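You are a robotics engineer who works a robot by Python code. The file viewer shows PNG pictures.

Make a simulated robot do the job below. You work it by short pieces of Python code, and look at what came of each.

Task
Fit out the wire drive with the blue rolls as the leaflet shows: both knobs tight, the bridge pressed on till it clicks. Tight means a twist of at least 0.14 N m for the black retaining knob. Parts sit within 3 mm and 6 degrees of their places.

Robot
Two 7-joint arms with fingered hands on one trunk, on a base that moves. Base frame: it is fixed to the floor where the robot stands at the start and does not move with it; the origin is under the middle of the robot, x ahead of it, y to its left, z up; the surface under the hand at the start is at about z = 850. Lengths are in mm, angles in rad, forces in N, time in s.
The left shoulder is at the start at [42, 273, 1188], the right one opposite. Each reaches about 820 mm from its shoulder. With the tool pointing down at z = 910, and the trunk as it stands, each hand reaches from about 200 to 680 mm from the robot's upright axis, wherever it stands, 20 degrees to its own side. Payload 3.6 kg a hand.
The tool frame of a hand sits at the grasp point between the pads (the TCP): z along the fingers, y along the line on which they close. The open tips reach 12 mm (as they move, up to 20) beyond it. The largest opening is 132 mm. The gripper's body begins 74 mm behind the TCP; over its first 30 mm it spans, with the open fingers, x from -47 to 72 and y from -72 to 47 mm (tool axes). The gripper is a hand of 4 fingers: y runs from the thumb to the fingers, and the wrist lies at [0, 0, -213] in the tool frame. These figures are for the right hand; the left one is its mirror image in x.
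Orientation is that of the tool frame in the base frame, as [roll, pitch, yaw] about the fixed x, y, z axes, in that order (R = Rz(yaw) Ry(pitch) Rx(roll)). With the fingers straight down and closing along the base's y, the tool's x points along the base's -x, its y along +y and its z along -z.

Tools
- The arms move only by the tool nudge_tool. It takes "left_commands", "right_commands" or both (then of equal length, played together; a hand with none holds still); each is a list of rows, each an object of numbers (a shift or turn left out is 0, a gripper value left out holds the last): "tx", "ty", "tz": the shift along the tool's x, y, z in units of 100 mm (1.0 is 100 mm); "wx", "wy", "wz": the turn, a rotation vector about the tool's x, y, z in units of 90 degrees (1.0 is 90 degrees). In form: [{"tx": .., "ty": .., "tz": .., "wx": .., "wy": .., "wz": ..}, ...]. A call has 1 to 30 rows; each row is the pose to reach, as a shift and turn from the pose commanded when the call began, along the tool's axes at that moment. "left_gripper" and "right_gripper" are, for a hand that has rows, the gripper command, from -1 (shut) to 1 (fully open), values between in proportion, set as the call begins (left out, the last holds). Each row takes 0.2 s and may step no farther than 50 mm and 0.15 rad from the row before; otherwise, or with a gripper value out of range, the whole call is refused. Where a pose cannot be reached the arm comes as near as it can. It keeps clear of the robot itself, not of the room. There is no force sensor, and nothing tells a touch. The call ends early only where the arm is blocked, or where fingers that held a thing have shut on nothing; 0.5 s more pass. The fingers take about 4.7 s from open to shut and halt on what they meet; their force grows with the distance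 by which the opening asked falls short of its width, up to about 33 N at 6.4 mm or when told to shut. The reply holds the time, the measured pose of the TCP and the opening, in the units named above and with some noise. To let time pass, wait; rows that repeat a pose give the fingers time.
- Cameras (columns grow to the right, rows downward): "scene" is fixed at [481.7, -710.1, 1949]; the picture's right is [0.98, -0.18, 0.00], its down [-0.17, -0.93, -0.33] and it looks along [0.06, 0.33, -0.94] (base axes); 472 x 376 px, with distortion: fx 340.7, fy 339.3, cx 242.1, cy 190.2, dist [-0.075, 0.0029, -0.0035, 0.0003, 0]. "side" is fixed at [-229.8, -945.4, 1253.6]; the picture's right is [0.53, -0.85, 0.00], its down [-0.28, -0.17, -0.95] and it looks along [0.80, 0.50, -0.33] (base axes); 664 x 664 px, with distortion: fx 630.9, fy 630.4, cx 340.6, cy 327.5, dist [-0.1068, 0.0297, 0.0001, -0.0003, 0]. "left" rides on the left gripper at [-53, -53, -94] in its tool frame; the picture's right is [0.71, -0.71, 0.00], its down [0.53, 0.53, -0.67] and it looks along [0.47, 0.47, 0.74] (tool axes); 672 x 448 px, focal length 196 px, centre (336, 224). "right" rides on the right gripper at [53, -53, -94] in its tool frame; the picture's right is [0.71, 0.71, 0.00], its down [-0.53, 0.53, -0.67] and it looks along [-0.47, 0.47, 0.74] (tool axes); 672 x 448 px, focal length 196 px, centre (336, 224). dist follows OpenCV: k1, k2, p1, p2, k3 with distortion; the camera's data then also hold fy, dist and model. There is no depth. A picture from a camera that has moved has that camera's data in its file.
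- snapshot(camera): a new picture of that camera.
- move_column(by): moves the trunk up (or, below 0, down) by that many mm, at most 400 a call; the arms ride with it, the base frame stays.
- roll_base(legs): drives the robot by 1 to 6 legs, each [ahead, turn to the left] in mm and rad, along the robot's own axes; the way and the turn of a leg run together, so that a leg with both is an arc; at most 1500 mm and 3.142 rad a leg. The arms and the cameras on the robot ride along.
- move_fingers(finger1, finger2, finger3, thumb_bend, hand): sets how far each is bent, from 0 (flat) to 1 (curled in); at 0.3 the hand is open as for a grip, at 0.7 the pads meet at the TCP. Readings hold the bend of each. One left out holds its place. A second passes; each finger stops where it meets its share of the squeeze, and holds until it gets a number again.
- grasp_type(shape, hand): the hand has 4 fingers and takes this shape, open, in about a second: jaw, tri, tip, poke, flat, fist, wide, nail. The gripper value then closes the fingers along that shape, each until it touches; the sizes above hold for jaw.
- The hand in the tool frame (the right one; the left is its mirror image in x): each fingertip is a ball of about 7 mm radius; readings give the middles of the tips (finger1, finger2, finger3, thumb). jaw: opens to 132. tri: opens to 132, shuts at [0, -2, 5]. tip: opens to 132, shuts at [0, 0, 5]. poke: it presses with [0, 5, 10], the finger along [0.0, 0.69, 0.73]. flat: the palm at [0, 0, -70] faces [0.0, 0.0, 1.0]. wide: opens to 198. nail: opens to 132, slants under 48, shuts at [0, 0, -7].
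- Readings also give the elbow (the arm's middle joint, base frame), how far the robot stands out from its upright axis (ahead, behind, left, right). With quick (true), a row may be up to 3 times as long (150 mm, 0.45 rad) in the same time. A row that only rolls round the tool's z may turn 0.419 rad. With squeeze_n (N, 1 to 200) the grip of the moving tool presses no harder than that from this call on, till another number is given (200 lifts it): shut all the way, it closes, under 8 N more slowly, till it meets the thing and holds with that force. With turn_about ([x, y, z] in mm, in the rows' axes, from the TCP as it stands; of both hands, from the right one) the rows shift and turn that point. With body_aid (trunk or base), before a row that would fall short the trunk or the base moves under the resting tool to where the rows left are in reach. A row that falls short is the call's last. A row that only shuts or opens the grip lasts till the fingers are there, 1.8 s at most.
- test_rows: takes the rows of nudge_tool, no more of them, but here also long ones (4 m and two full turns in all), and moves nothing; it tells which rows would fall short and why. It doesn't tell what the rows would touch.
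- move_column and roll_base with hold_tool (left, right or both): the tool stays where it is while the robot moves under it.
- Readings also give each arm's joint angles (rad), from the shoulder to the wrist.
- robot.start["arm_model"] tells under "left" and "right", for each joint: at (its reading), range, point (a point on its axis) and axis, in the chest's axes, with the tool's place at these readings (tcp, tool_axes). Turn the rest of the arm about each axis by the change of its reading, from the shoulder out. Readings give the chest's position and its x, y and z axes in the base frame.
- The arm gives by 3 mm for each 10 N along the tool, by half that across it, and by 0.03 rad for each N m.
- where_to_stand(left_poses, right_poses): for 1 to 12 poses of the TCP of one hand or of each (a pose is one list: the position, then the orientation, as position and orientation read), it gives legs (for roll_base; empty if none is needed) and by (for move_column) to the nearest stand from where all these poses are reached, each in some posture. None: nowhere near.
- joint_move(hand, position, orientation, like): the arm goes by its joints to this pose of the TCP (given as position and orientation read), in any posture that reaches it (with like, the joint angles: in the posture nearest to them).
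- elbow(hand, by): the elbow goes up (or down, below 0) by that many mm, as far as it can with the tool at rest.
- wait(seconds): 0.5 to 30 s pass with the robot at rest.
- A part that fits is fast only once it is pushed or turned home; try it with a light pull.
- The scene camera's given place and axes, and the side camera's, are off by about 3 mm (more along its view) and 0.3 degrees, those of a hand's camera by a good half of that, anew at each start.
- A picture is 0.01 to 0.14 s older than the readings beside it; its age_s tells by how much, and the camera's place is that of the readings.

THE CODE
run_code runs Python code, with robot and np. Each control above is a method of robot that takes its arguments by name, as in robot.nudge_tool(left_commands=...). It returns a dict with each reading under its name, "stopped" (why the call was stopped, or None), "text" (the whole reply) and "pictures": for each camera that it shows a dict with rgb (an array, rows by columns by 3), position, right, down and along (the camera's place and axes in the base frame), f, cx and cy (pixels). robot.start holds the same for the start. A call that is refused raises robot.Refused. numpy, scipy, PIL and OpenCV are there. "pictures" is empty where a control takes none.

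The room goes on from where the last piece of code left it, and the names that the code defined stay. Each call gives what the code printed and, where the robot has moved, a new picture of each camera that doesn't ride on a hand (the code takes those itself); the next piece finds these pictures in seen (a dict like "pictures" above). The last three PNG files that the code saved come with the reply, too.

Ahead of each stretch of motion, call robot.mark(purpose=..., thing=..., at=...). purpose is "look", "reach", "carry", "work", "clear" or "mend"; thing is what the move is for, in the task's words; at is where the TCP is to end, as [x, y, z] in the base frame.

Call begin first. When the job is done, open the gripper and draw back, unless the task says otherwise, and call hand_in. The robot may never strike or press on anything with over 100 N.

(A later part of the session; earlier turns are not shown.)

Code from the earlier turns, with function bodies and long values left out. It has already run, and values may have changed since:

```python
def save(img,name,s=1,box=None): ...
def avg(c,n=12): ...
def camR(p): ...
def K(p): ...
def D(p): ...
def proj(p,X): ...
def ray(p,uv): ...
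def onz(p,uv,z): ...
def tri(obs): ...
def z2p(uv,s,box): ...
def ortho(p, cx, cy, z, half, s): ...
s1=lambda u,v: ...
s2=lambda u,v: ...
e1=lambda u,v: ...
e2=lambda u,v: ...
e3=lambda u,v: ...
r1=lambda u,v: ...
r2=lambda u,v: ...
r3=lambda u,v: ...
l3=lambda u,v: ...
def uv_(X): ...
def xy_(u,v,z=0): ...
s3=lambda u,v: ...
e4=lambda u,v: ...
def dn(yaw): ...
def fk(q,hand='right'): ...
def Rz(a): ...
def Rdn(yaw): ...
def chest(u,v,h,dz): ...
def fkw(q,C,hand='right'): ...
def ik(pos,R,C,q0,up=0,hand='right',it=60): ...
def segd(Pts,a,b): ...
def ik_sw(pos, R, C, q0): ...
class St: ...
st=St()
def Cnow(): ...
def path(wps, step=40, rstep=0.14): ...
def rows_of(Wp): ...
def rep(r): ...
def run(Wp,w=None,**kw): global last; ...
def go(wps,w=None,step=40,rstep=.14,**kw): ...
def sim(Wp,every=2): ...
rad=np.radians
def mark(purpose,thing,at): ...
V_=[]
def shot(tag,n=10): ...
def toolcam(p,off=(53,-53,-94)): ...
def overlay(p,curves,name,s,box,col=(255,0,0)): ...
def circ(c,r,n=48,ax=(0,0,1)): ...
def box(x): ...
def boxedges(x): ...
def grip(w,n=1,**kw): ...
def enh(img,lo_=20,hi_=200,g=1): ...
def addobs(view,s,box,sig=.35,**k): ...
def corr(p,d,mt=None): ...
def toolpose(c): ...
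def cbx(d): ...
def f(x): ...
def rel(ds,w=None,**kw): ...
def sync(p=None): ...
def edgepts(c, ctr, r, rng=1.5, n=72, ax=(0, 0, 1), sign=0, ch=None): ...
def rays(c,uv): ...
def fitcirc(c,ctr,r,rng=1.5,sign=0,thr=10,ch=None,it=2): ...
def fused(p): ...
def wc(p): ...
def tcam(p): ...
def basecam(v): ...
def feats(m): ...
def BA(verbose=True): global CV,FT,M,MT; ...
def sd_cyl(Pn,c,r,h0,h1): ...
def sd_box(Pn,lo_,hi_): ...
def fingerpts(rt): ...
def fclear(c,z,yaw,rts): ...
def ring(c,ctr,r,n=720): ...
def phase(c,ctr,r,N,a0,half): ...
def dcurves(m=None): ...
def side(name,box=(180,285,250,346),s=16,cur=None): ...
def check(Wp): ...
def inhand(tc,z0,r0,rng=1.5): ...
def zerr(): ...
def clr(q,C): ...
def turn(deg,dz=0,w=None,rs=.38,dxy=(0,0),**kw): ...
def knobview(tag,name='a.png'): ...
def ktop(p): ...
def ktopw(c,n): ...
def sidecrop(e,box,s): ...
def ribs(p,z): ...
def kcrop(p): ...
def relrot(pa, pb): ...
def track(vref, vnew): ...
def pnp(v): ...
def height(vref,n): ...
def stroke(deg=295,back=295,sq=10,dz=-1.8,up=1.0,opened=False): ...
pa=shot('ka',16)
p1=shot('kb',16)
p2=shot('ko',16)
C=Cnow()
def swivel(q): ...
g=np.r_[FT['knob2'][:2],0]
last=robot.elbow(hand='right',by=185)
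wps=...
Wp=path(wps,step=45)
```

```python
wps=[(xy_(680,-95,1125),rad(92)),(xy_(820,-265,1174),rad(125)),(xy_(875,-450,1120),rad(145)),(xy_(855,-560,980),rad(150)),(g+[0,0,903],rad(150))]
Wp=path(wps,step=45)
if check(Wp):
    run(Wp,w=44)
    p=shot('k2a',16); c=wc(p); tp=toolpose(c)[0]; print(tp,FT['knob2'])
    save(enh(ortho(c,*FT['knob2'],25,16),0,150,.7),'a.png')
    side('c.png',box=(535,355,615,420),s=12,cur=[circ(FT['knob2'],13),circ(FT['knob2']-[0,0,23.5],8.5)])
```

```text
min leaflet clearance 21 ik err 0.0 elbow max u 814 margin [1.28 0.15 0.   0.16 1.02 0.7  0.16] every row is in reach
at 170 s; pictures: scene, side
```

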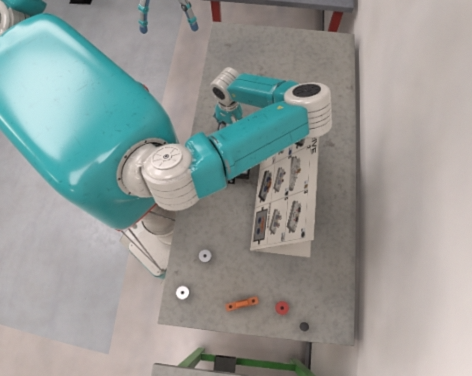

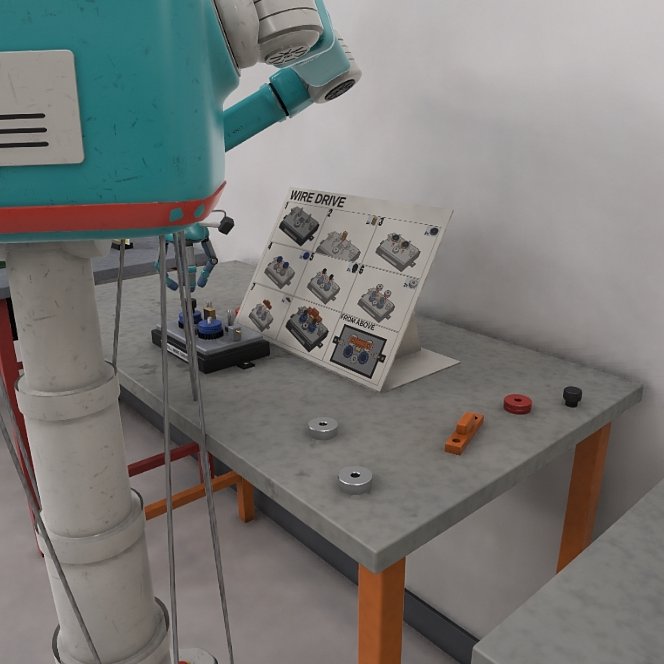

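```python
wps=[(xy_(680,-95,1125),rad(92)),(xy_(825,-280,1178),rad(125)),(xy_(875,-450,1128),rad(145)),(xy_(855,-560,980),rad(150)),(g+[0,0,903],rad(150))]
Wp=path(wps,step=45)
if check(Wp):
    run(Wp,w=44)
    p=shot('k2a',16); c=wc(p); tp=toolpose(c)[0]; print(tp,FT['knob2'])
    save(enh(ortho(c,*FT['knob2'],25,16),0,150,.7),'a.png')
    side('c.png',box=(535,355,615,420),s=12,cur=[circ(FT['knob2'],13),circ(FT['knob2']-[0,0,23.5],8.5)])
```

```text
min leaflet clearance 27 ik err 0.0 elbow max u 814 margin [1.27 0.13 0.   0.15 1.02 0.68 0.16] every row is in reach
t 175.0 stop None | cmd uv [ 850.4 -572.5  903. ] yaw 150.0 | err [2.7 2.2 0.9] rot mrad [ 2. -2.  2.] | w 42.7
   q [0.606, 1.724, -2.225, 1.494, 0.274, 0.265, -2.164] elbow [ 779. -503. 1389.] chest z 1356.7 tips [[27.4, 0.5, 6.4], [0.4, 28.1, 5.4], [-28.5, -0.8, 5.1], [0.3, -27.5, 5.5]]
view 61 cam in read tool [ 54.  -52.1 -94.1] in cmd tool [ 55.  -55.2 -95.2]
[ 656.828 -787.811  903.724] [ 654.142 -789.346  874.956]
at 175 s; pictures: scene, side, a.png, c.png
```

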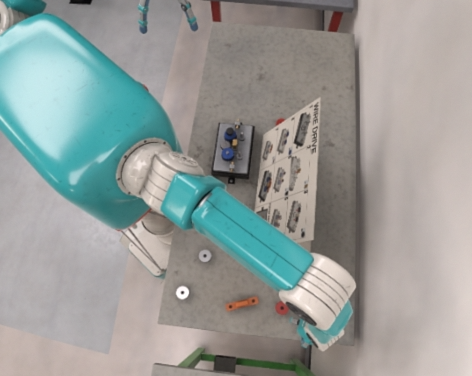

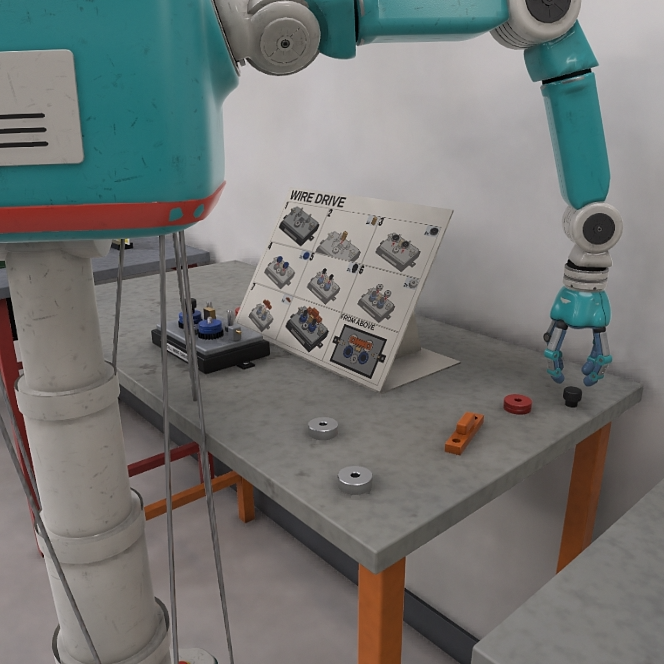

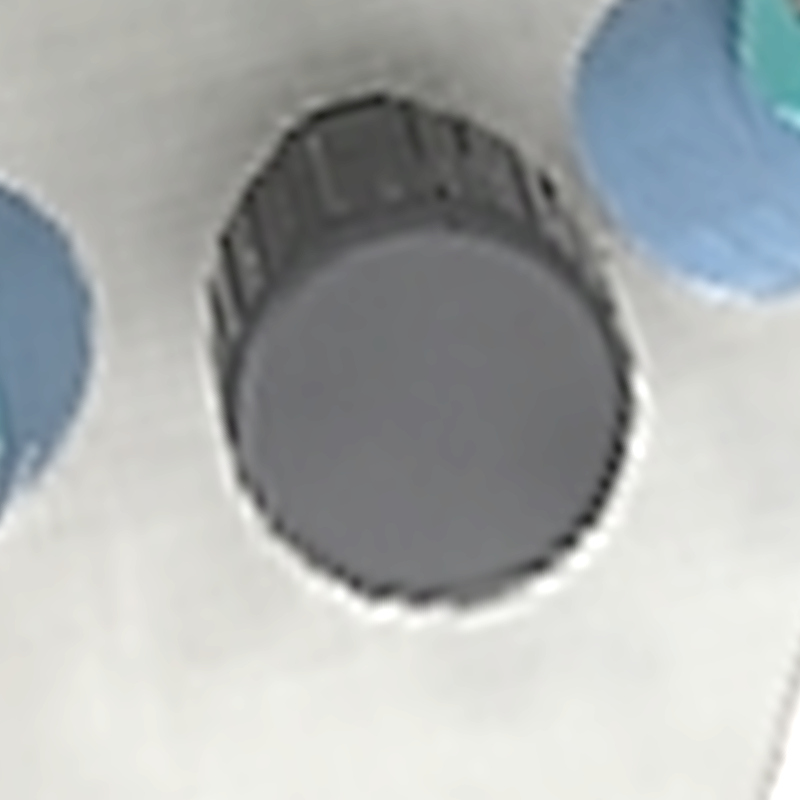

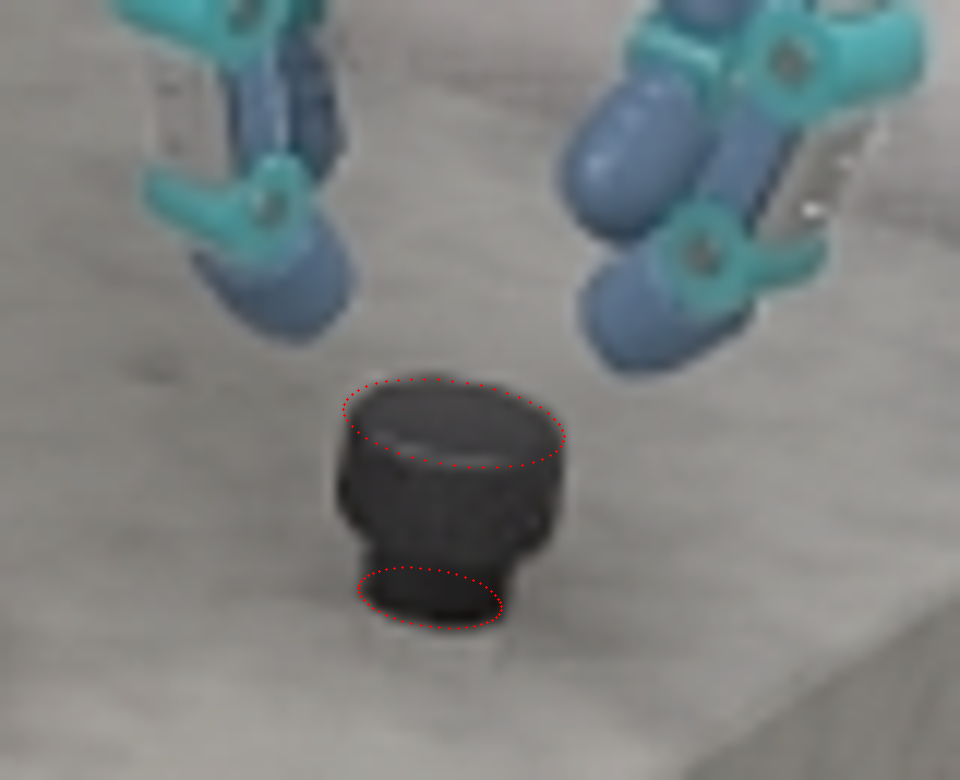

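```python
st.p=tp.copy(); kt=FT['knob2']+[-.8,-2.0,0]; d=kt-tp; print(d)
rel([(d[0]*.7,d[1]*.7,-9),(d[0],d[1],-20),(d[0],d[1],d[2])],w=40)
grip(18,squeeze_n=10)
p=shot('k2b',16); tc=tcam(p); print(ktop(p))
overlay(dict(tc,rgb=enh(p['rgb'],0,150,.7)),[circ([0,0,0],12),circ([0,0,13],13),circ([0,0,23.5],8.5)],'a.png',10,(285,145,385,245))
tg=np.r_[FT['shR'][:2],0]; sync()
Wp=path([(st.p+[0,0,40],st.yaw),(xy_(857,-555,995),rad(165)),(xy_(878,-450,1135),rad(205)),(xy_(825,-275,1185),rad(255)),(xy_(665,-110,1125),rad(320)),(tg+[3,-3,1000],rad(362)),(tg+[0,0,957],rad(372))],step=45)
print(len(Wp)); sim(Wp,3)
```

```text
[ -3.486  -3.535 -28.768]
t 176.0 stop None | cmd uv [ 850.2 -574.7  875. ] yaw 150.0 | err [-2.3 -1.1 -1.1] rot mrad [ 2. -2.  2.] | w 39.8
   q [0.445, 1.642, -2.094, 1.421, 0.393, 0.264, -2.265] elbow [ 775. -504. 1362.] chest z 1356.4 tips [[25.7, 0.3, 5.4], [0.3, 25.9, 5.1], [-26.7, 0.1, 4.4], [-0.1, -26.4, 5.3]]
t 177.2 stop None | cmd uv [ 850.2 -574.7  875. ] yaw 150.0 | err [-2.2 -1.1 -0.9] rot mrad [ 2. -2.  2.] | w 25.6
   q [0.447, 1.644, -2.094, 1.421, 0.393, 0.264, -2.264] elbow [ 777. -501. 1362.] chest z 1356.4 tips [[16.9, 0.0, 4.7], [0.3, 16.9, 3.6], [-17.3, 0.0, 3.6], [-0.3, -17.4, 3.9]]
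view 62 cam in read tool [ 51.2 -53.  -94.9] in cmd tool [ 49.6 -50.8 -94.2]
-0.59
sync [-2.7 -0.8 -0.7]
31
0 [ 848. -576.  894.] [ 0.52  1.7  -2.16  1.47  0.33  0.26 -2.21] 0.0 elb [ 776. -504. 1378.] {'fore': 166, 'wrist': 164, 'elb': 232, 'hand': 176, 'cam': 204}
3 [ 858. -553. 1000.] [ 1.03  2.09 -2.31  1.71 -0.86  0.43 -1.5 ] 0.0 elb [ 718. -547. 1466.] {'fore': 175, 'wrist': 165, 'elb': 350, 'hand': 140, 'cam': 141}
6 [ 878. -494. 1095.] [ 1.03  2.3  -1.9   1.87 -1.17  0.81 -1.56] 0.0 elb [ 672. -568. 1498.] {'fore': 199, 'wrist': 189, 'elb': 401, 'hand': 90, 'cam': 110}
9 [ 871. -426. 1148.] [ 1.08  2.34 -1.68  2.02 -1.25  1.02 -1.71] 0.0 elb [ 664. -570. 1503.] {'fore': 216, 'wrist': 215, 'elb': 402, 'hand': 51, 'cam': 121}
12 [ 845. -341. 1177.] [ 1.14  2.25 -1.49  2.17 -1.3   1.17 -1.8 ] 0.0 elb [ 687. -559. 1495.] {'fore': 233, 'wrist': 240, 'elb': 377, 'hand': 36, 'cam': 143}
15 [ 819. -258. 1184.] [ 1.2   2.05 -1.37  2.24 -1.35  1.27 -1.89] 0.0 elb [ 735. -524. 1477.] {'fore': 239, 'wrist': 248, 'elb': 330, 'hand': 38, 'cam': 162}
18 [ 767. -190. 1171.] [ 1.24  1.82 -1.32  2.34 -1.43  1.31 -1.95] 0.0 elb [ 780. -471. 1455.] {'fore': 231, 'wrist': 235, 'elb': 279, 'hand': 45, 'cam': 184}
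21 [ 699. -135. 1143.] [ 1.26  1.51 -1.33  2.41 -1.56  1.34 -1.97] 0.0 elb [ 817. -391. 1421.] {'fore': 226, 'wrist': 222, 'elb': 225, 'hand': 79, 'cam': 218}
24 [ 635.  -91. 1103.] [ 1.26  1.19 -1.39  2.4  -1.73  1.37 -2.08] 0.0 elb [ 825. -300. 1378.] {'fore': 199, 'wrist': 222, 'elb': 179, 'hand': 115, 'cam': 243}
27 [ 572.  -59. 1028.] [ 1.19  0.86 -1.53  2.27 -1.96  1.35 -2.27] 0.0 elb [ 801. -219. 1314.] {'fore': 143, 'wrist': 226, 'elb': 118, 'hand': 132, 'cam': 241}
30 [559. -52. 957.] [ 1.12  0.74 -1.66  2.12 -2.11  1.25 -2.56] 0.0 elb [ 783. -202. 1275.] {'fore': 108, 'wrist': 202, 'elb': 85, 'hand': 108, 'cam': 197}
Traceback (most recent call last):
  File "code78", line 9, in <module>
    print(len(Wp)); sim(Wp,3)
                    ~~~^^^^^^
  File "code11", line 47, in sim
    print(robot.test_rows(right_commands=rows_of(Wp))['text'])
          ~~~~~~~~~~~~~~~^^^^^^^^^^^^^^^^^^^^^^^^^^^^
Refused: the rows must be a list of 1 to 30 entries
at 177 s; pictures: scene, side, a.png
```

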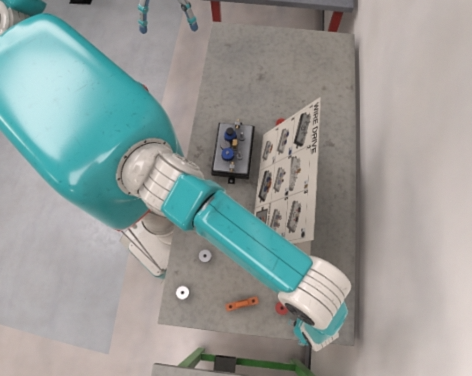

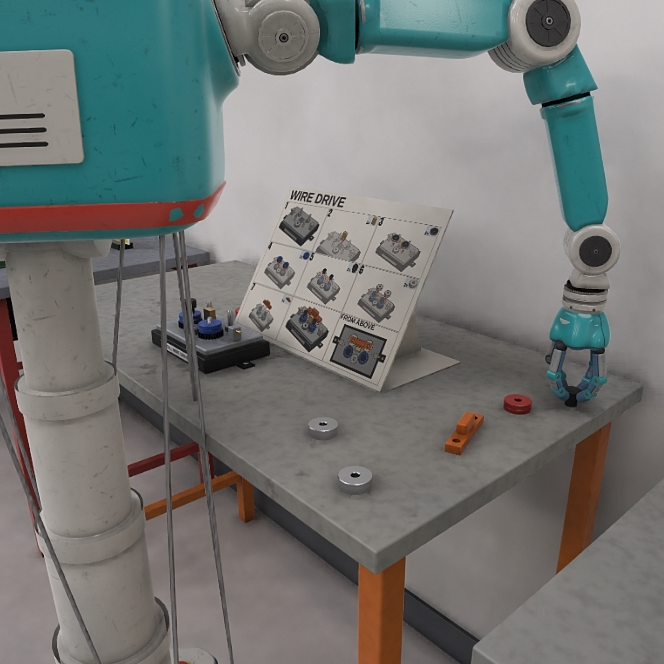

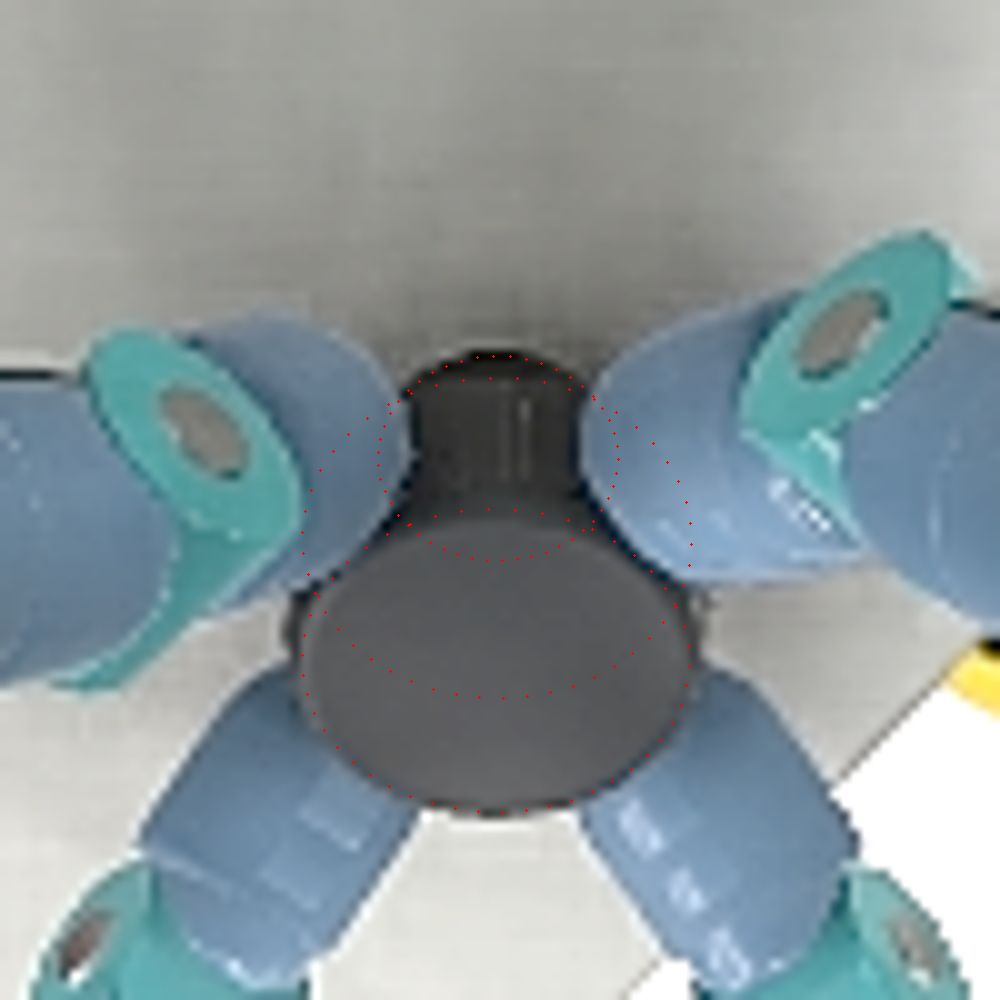

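```python
Wp=path([(st.p+[0,0,40],st.yaw+rad(6)),(xy_(857,-555,995),rad(172)),(xy_(878,-450,1135),rad(212)),(xy_(825,-275,1185),rad(262)),(xy_(665,-110,1125),rad(325)),(tg+[3,-3,1000],rad(370)),(tg+[0,0,957],rad(380))],step=45,rstep=.147)
print(len(Wp))
if check(Wp):
    mark('carry','black retaining knob',tg+[0,0,944]); run(Wp)
    if last['right_elbow'][2]<1350:
        last=robot.elbow(hand='right',by=float(1372-last['right_elbow'][2])); rep(last)
    p=shot('kR1',16); c=wc(p); print(toolpose(c)[0]-tg,ktop(p))
    overlay(dict(c,rgb=enh(p['rgb'],0,200,.7)),dcurves(),'b.png',5,(200,0,480,260))
    tc=tcam(p); overlay(dict(tc,rgb=enh(p['rgb'],0,150,.7)),[circ([0,0,0],12),circ([0,0,13],13),circ([0,0,23.5],8.5)],'a.png',10,(285,145,385,245))
    side('c.png',cur=[circ(FT['shR']+[0,0,10],8.5),circ(FT['shR'],4,12)])
```

```text
30
min leaflet clearance 34 ik err 0.0 elbow max u 826 margin [1.67 0.23 0.16 0.1  0.75 0.61 0.29] every row is in reach
t 183.7 stop None | cmd uv [559.1 -52.1 957. ] yaw 380.0 | err [-0.2 -0.5 -0.6] rot mrad [1. 0. 1.] | w 25.5
   q [0.984, 0.744, -1.515, 2.126, -2.149, 1.374, -2.775] elbow [ 780. -223. 1243.] chest z 1356.2 tips [[16.9, 0.0, 4.7], [0.3, 16.9, 3.6], [-17.3, 0.0, 3.6], [-0.3, -17.4, 3.9]]
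t 185.2 stop None | cmd uv [559.1 -52.1 957. ] yaw 380.0 | err [-0.8 -1.  -0.1] rot mrad [-1. -0. -0.] | w 25.5
   q [1.553, 0.599, -2.122, 2.124, -2.037, 0.834, -2.429] elbow [ 750. -123. 1376.] chest z 1353.7 tips [[16.9, 0.0, 4.7], [0.3, 16.9, 3.6], [-17.3, 0.0, 3.6], [-0.3, -17.4, 3.9]]
view 63 cam in read tool [ 52.6 -53.2 -94.9] in cmd tool [ 53.8 -53.8 -94.8]
[ -0.469  -0.875 957.115] 0.32
at 185 s; pictures: scene, side, b.png, a.png, c.png
```

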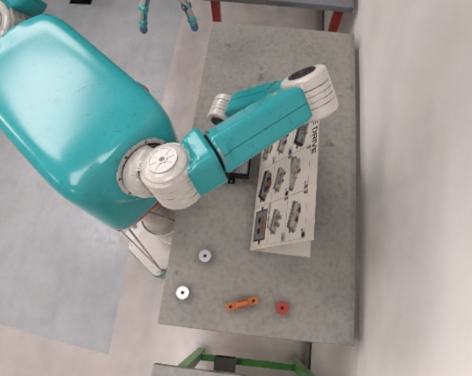

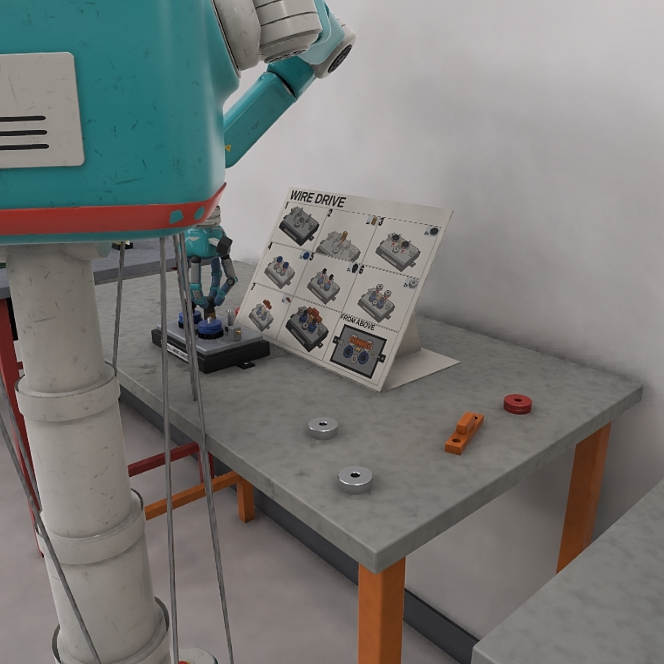

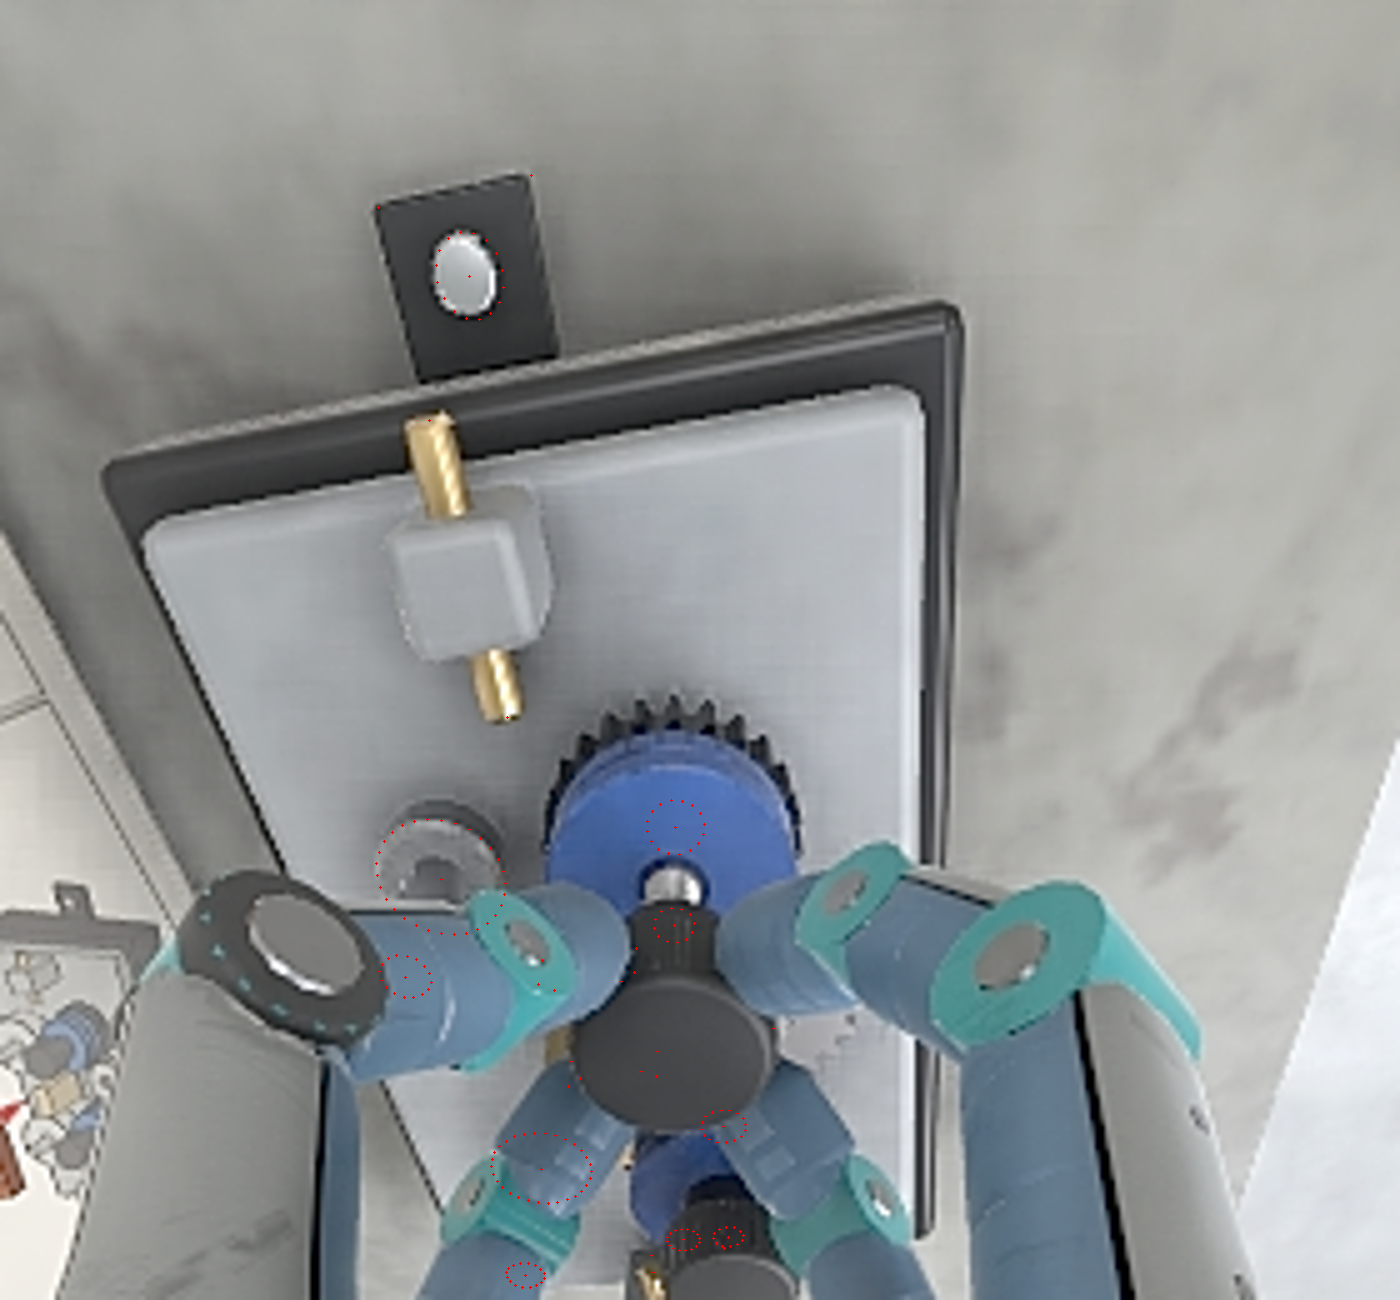

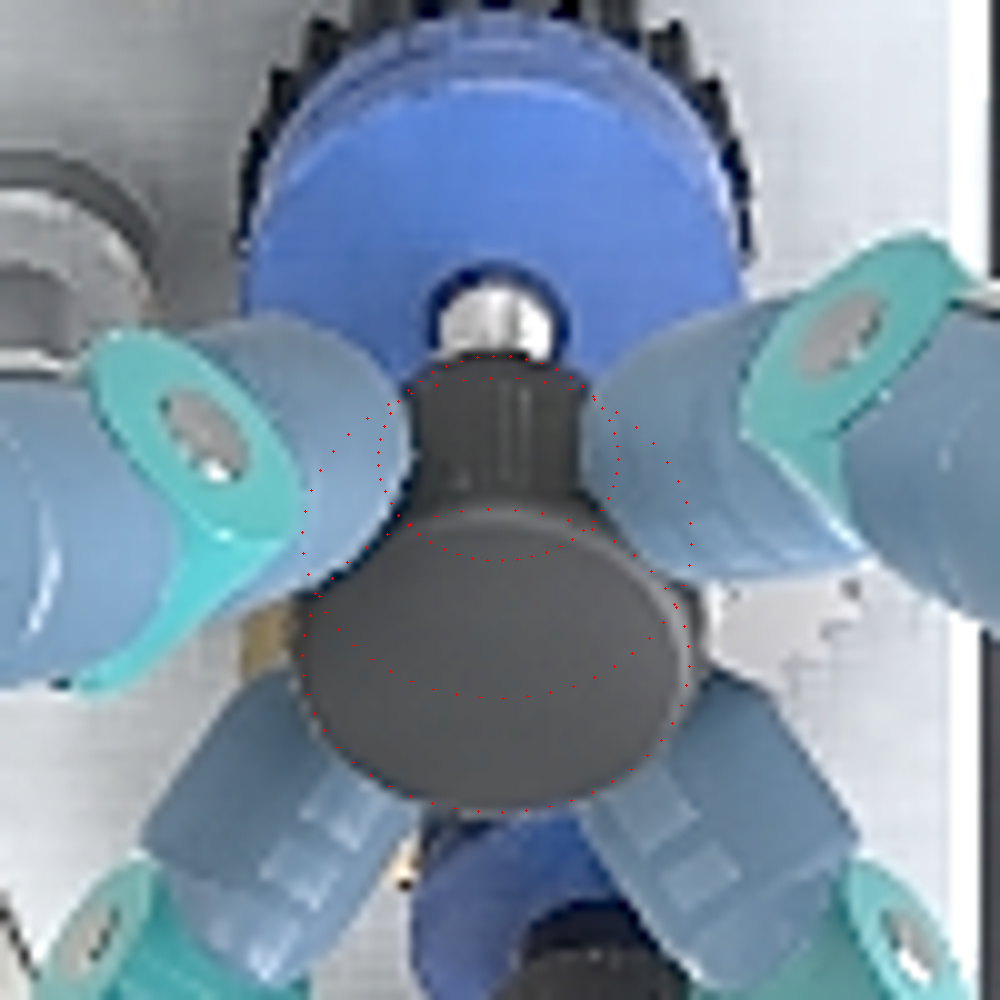

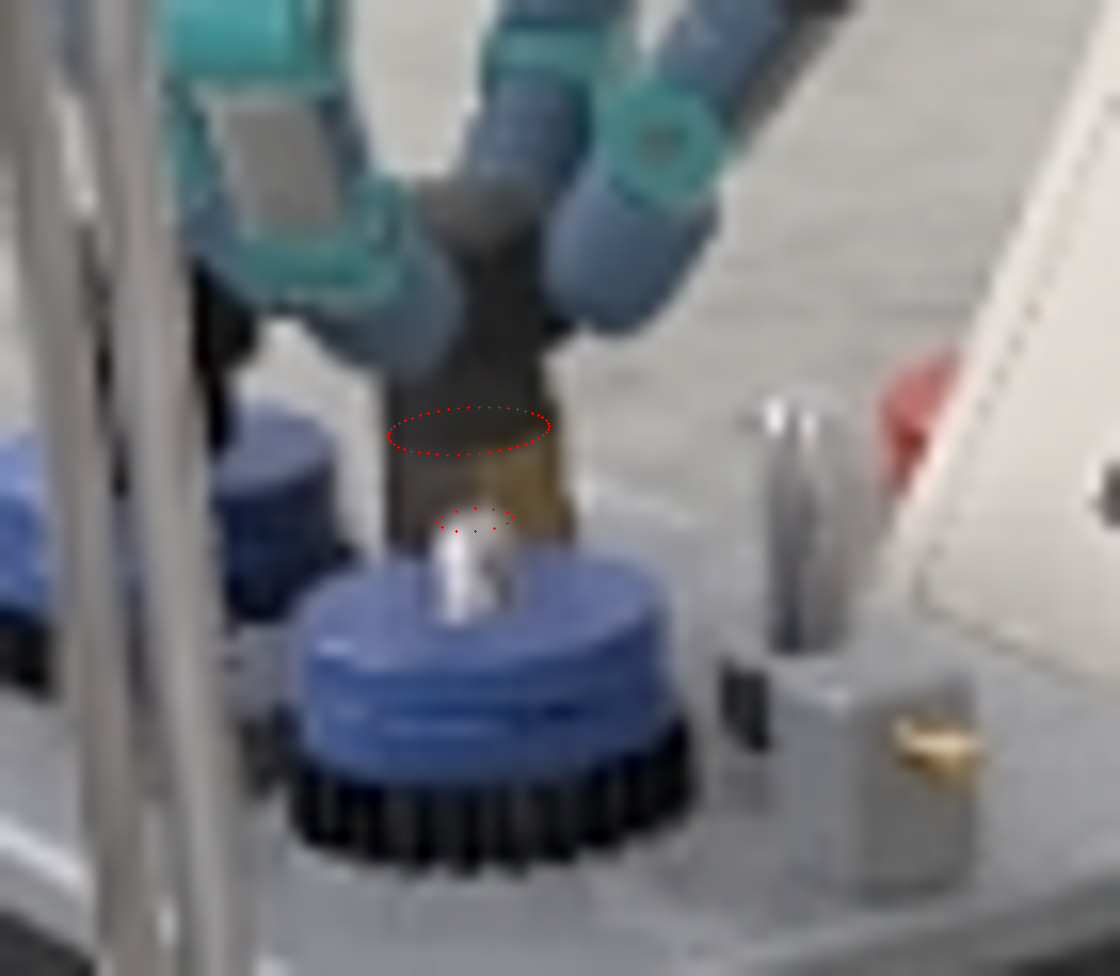

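```python
import inspect
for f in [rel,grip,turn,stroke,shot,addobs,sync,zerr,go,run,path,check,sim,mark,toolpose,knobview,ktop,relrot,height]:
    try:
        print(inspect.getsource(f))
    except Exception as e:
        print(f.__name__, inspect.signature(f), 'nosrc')
print(st.p,st.yaw,len(V_))
print({k:np.round(v,1) for k,v in FT.items()})
print(last['text'])
```

```text
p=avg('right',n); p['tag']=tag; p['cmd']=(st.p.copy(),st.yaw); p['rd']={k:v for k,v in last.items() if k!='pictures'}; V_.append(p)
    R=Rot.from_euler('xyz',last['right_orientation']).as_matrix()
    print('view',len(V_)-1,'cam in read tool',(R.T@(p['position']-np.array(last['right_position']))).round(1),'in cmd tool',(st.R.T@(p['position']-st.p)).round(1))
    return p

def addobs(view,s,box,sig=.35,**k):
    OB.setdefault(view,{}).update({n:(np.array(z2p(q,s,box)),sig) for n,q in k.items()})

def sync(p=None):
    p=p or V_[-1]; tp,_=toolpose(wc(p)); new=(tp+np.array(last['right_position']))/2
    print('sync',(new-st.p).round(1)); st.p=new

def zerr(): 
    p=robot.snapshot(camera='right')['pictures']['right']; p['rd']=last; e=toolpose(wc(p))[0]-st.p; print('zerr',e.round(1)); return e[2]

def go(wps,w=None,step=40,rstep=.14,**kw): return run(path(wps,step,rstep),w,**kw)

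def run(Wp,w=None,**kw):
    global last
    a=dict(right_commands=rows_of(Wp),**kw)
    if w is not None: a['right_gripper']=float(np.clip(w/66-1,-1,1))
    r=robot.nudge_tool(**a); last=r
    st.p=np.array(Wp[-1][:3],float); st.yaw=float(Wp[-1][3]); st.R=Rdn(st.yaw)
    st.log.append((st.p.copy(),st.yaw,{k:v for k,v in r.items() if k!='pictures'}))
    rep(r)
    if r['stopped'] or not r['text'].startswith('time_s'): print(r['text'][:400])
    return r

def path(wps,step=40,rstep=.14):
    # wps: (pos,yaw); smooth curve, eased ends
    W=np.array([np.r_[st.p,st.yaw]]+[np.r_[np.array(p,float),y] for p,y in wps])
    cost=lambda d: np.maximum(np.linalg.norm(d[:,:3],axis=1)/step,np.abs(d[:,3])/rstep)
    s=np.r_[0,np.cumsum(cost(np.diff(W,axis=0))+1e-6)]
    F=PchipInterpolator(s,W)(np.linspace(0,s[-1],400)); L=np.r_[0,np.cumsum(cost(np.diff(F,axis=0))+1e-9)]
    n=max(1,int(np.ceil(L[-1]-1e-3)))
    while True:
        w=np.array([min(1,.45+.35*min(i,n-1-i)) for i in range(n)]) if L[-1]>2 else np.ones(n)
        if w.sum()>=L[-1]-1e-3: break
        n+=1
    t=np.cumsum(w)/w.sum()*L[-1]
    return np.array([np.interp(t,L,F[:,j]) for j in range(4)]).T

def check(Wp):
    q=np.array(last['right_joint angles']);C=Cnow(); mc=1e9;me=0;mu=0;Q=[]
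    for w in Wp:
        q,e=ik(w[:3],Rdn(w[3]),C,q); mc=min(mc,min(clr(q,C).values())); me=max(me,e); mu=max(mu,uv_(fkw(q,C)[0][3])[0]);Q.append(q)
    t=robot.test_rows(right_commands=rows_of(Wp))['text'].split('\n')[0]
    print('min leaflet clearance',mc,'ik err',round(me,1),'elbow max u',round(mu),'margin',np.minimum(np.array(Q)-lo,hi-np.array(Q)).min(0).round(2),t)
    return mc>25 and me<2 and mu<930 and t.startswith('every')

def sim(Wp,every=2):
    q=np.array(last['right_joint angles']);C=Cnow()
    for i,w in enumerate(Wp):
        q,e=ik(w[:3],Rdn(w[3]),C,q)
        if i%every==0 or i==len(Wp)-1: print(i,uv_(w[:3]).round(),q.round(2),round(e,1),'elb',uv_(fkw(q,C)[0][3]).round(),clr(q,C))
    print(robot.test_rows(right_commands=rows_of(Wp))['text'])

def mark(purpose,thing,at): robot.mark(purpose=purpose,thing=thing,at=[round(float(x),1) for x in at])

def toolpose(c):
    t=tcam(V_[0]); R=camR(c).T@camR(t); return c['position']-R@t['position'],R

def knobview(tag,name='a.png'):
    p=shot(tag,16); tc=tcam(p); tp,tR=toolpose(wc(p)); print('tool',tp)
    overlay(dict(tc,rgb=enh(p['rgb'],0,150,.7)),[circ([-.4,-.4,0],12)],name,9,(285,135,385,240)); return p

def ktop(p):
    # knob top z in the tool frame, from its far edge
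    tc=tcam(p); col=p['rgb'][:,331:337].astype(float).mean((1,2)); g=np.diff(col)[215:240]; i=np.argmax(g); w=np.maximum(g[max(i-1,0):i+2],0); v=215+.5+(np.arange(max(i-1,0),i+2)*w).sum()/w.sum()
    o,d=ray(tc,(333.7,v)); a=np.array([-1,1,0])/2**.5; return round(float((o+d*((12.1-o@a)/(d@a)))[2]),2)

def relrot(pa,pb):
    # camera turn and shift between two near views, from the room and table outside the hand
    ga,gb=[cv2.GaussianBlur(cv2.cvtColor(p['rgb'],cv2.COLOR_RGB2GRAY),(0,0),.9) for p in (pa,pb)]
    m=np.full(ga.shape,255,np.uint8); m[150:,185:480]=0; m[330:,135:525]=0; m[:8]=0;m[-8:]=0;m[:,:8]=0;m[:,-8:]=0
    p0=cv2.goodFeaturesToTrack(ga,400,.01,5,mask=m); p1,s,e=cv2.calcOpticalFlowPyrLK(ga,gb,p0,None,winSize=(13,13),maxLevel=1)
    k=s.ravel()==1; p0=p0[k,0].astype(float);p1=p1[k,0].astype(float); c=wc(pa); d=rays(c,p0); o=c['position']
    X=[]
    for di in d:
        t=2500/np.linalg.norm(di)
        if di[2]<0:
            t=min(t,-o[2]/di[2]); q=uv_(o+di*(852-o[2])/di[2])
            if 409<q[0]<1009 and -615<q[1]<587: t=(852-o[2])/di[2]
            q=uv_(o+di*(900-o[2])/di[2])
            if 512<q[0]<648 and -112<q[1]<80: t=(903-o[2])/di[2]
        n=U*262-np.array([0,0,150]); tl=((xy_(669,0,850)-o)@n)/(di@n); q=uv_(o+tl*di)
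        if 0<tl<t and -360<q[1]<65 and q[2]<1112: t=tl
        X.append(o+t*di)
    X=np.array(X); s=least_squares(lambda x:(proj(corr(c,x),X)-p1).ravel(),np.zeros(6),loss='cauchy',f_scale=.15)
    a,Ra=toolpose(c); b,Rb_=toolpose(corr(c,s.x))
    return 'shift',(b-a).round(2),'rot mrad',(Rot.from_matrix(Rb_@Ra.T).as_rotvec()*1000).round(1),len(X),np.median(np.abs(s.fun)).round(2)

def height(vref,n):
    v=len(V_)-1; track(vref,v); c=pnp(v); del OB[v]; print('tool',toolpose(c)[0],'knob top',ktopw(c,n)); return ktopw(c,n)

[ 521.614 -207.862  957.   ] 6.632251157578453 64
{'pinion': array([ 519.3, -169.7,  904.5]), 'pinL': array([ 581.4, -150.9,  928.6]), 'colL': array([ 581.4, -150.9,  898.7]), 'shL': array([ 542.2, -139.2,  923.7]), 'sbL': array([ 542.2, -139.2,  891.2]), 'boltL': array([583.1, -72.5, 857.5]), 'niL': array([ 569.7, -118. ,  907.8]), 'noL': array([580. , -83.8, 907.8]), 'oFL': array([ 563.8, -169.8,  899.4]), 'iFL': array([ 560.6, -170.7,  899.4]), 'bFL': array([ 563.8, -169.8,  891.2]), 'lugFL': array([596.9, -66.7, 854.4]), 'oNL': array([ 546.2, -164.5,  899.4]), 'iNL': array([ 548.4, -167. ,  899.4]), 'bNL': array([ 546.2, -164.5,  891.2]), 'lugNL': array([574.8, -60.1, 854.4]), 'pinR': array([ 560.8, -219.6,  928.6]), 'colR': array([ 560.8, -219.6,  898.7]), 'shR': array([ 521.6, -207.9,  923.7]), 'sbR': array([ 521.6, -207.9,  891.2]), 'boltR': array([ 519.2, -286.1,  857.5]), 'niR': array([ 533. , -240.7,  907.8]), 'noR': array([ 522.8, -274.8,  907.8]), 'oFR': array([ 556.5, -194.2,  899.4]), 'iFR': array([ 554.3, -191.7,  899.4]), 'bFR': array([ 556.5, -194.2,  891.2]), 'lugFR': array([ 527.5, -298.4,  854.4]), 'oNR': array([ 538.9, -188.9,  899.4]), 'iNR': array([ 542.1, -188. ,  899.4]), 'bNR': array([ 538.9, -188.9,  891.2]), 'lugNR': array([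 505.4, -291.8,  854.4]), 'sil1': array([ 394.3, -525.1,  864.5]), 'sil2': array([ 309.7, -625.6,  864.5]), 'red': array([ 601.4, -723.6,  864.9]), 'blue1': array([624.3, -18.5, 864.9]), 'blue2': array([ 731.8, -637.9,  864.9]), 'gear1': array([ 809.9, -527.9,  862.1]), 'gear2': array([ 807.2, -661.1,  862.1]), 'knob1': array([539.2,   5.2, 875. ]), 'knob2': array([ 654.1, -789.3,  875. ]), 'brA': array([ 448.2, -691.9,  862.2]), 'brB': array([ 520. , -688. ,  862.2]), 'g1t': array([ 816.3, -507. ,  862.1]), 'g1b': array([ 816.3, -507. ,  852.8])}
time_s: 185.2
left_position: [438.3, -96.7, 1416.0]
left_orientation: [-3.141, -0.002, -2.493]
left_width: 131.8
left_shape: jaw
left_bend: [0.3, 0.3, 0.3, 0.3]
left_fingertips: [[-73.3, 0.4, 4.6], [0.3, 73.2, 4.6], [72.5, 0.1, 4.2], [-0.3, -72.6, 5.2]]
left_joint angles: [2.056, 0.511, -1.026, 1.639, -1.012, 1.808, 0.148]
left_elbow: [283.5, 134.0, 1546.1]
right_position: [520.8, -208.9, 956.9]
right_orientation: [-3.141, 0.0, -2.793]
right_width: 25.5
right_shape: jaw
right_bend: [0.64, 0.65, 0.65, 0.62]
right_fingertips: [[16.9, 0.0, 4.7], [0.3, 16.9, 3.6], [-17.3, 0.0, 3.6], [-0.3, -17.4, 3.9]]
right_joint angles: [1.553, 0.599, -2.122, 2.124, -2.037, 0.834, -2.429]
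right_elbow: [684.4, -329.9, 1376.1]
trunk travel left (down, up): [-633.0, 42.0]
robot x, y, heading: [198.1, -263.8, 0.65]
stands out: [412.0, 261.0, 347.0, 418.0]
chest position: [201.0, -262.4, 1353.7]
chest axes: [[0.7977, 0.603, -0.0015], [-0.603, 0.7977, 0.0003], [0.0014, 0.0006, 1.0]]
at 185 s; pictures: none, as the robot has not moved
```

```python
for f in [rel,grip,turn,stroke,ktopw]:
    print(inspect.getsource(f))
addobs(63,5,(200,0,480,260),boltR=(465,274),lugFR=(374,207),lugNR=(527,173),noR=(428,417),niR=(504,716),colR=(438,872))
M,MT,CV,FT=BA(False)
print(toolpose(CV[63])[0],FT['shR'])
overlay(CV[63] if 'rgb' in CV[63] else dict(CV[63],rgb=V_[63]['rgb']),dcurves(),'a.png',5,(200,0,480,260))
```

```text
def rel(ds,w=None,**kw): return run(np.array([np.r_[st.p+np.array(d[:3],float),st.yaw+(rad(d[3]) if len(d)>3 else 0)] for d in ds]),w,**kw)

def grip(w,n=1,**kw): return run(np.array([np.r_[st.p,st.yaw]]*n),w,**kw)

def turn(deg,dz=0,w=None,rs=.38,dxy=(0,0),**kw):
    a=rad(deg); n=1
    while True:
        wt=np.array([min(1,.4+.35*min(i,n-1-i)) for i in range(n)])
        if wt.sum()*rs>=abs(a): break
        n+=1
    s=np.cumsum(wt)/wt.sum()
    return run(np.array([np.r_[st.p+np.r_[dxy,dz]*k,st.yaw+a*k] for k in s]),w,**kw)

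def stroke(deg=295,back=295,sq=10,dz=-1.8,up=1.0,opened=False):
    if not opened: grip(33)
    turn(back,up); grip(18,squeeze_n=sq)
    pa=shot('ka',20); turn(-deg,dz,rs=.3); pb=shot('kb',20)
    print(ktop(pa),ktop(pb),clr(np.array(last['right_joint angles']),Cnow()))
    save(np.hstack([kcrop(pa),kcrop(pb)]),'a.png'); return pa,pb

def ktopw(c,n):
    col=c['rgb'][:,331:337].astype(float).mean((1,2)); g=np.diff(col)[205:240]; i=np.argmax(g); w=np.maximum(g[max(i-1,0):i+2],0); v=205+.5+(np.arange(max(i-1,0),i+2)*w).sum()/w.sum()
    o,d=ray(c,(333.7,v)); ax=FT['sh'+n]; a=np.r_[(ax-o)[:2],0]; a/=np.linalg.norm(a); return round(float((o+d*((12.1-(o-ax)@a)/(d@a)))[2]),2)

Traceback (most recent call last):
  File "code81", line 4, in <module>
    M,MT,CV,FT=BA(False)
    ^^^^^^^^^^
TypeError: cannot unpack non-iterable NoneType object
at 185 s; pictures: none, as the robot has not moved
```

```python
print(toolpose(CV[63])[0],FT['shR'],M)
overlay(CV[63] if 'rgb' in CV[63] else dict(CV[63],rgb=V_[63]['rgb']),dcurves(),'a.png',5,(200,0,480,260))
```

```text
[ 520.904 -208.366  957.446] [ 521.602 -207.932  923.636] {'X': np.float64(551.365977290177), 'Y': np.float64(-179.38790071896614), 'Z': np.float64(891.1717996949483), 'psi': np.float64(-0.29092998629449135), 'pu': np.float64(20.61476895640978), 'pv': np.float64(35.91913416060017), 'ph': np.float64(37.346444633134254), 'ch': np.float64(7.353152050838921), 'su': np.float64(-20.326013349079073), 'sv': np.float64(35.88204645122017), 'sh': np.float64(32.463843813670316), 'ox': np.float64(9.180219450621344), 'oy': np.float64(12.727906034823981), 'kh': np.float64(8.141469563838383), 'ix': np.float64(6.375455732236882), 'iy': np.float64(10.970972943628249), 'bu': np.float64(-0.09542148047001406), 'bv': np.float64(111.46609334174917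), 'bh': np.float64(-33.52272851028174), 'n1': np.float64(64.10107972222832), 'n2': np.float64(99.7321618951484), 'nh': np.float64(16.614046380926258), 'gu': np.float64(-33.5058113339928), 'gh': np.float64(13.256915560166318), 'lu': np.float64(11.553384400468076), 'lv': np.float64(120.8543174895437), 'lh': np.float64(-36.52604711137201), 'sil1x': np.float64(394.35513531283675), 'sil1y': np.float64(-525.0832975698179), 'hs': np.float64(864.5668550664748), 'sil2x': np.float64(309.7714866711786), 'sil2y': np.float64(-625.5708511776611), 'redx': np.float64(601.3992525930183), 'redy': np.float64(-723.5376076395102), 'hb': np.float64(864.9449197822547), 'blue1x': np.float64(624.3629276402665), 'blue1y': np.float64(-18.540048015662848), 'blue2x': np.float64(731.8242869284203), 'blue2y': np.float64(-637.8530526421314), 'gear1x': np.float64(809.8862623888064), 'gear1y': np.float64(-527.8919452647452), 'hg': np.float64(862.119984670873), 'gear2x': np.float64(807.2408238879249), 'gear2y': np.float64(-661.0908278048761), 'knob1x': np.float64(539.2622211060734), 'knob1y': np.float64(5.09959582121802), 'hk': np.float64(874.9674287261327), 'knob2x': np.float64(654.1528631734068), 'knob2y': np.float64(-789.3111135822296), 'brAx': np.float64(448.29196763595917), 'brAy': np.float64(-691.8684595788098), 'hr': np.float64(862.263683878562), 'brBx': np.float64(520.0314753008731), 'brBy': np.float64(-687.9582482877508), 'tz': np.float64(852.8448638052189), 'gR': np.float64(21.84297201776683)}
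at 185 s; pictures: a.png
```

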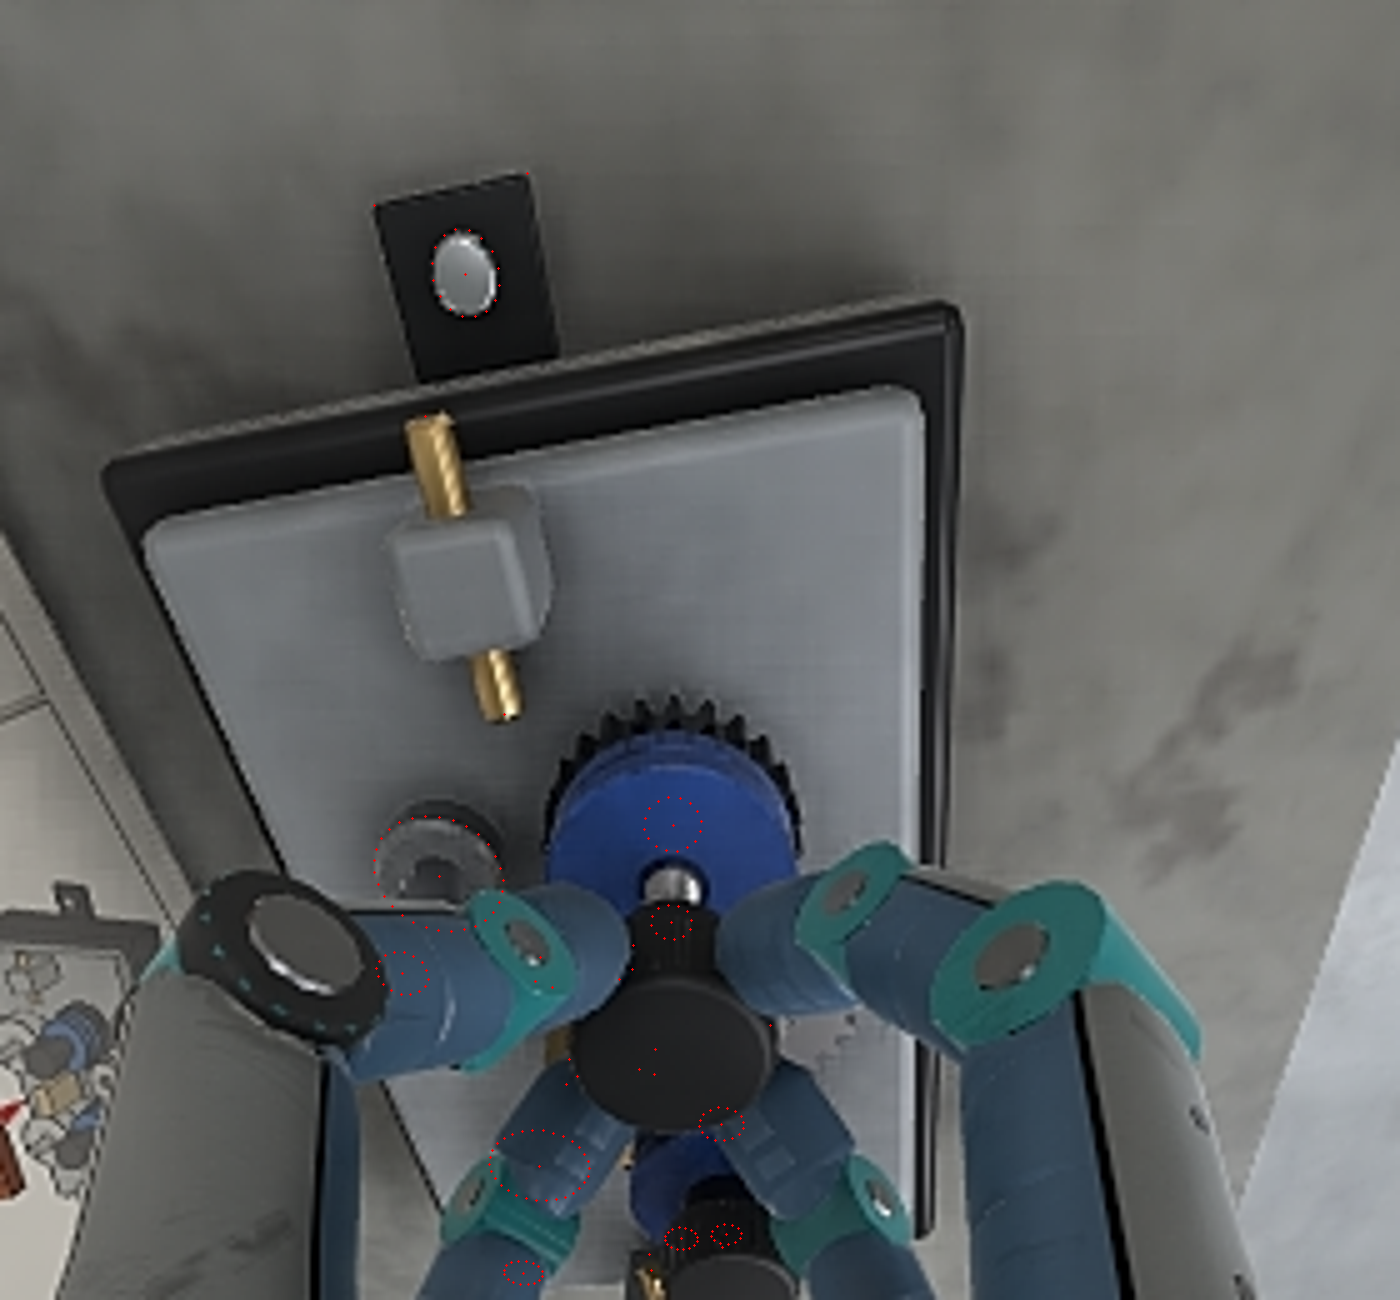

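```python
tp,tR=toolpose(CV[63]); st.p=tp+tR@np.array([-.4,-.4,0]); d=FT['shR'][:2]-st.p[:2]; print(st.p,d)
dz=943.8-st.p[2]
mark('carry','black retaining knob',np.r_[FT['shR'][:2],943.8])
rel([(d[0]*.7,d[1]*.7,dz*.3),(d[0],d[1],dz*.6),(d[0],d[1],dz*.8),(d[0],d[1],dz*.92),(d[0],d[1],dz)])
p=knobview('k2on'); print(ktop(p)); height(63,'R')
```

```text
[ 521.417 -208.605  957.446] [0.185 0.674]
t 186.7 stop None | cmd uv [559.1 -52.2 943.8] yaw 380.0 | err [1.1 0.4 0.8] rot mrad [-1. -0. -0.] | w 25.5
   q [1.522, 0.585, -2.131, 2.089, -2.058, 0.827, -2.435] elbow [ 752. -124. 1364.] chest z 1353.9 tips [[16.9, 0.0, 4.7], [0.3, 16.9, 3.6], [-17.3, 0.0, 3.6], [-0.3, -17.4, 3.9]]
view 64 cam in read tool [ 53.9 -53.2 -94.8] in cmd tool [ 52.8 -53.1 -95.6]
tool [ 522.425 -207.604  944.746]
0.33
tool [ 521.928 -207.507  945.333] knob top 945.56
at 187 s; pictures: scene, side, a.png
```

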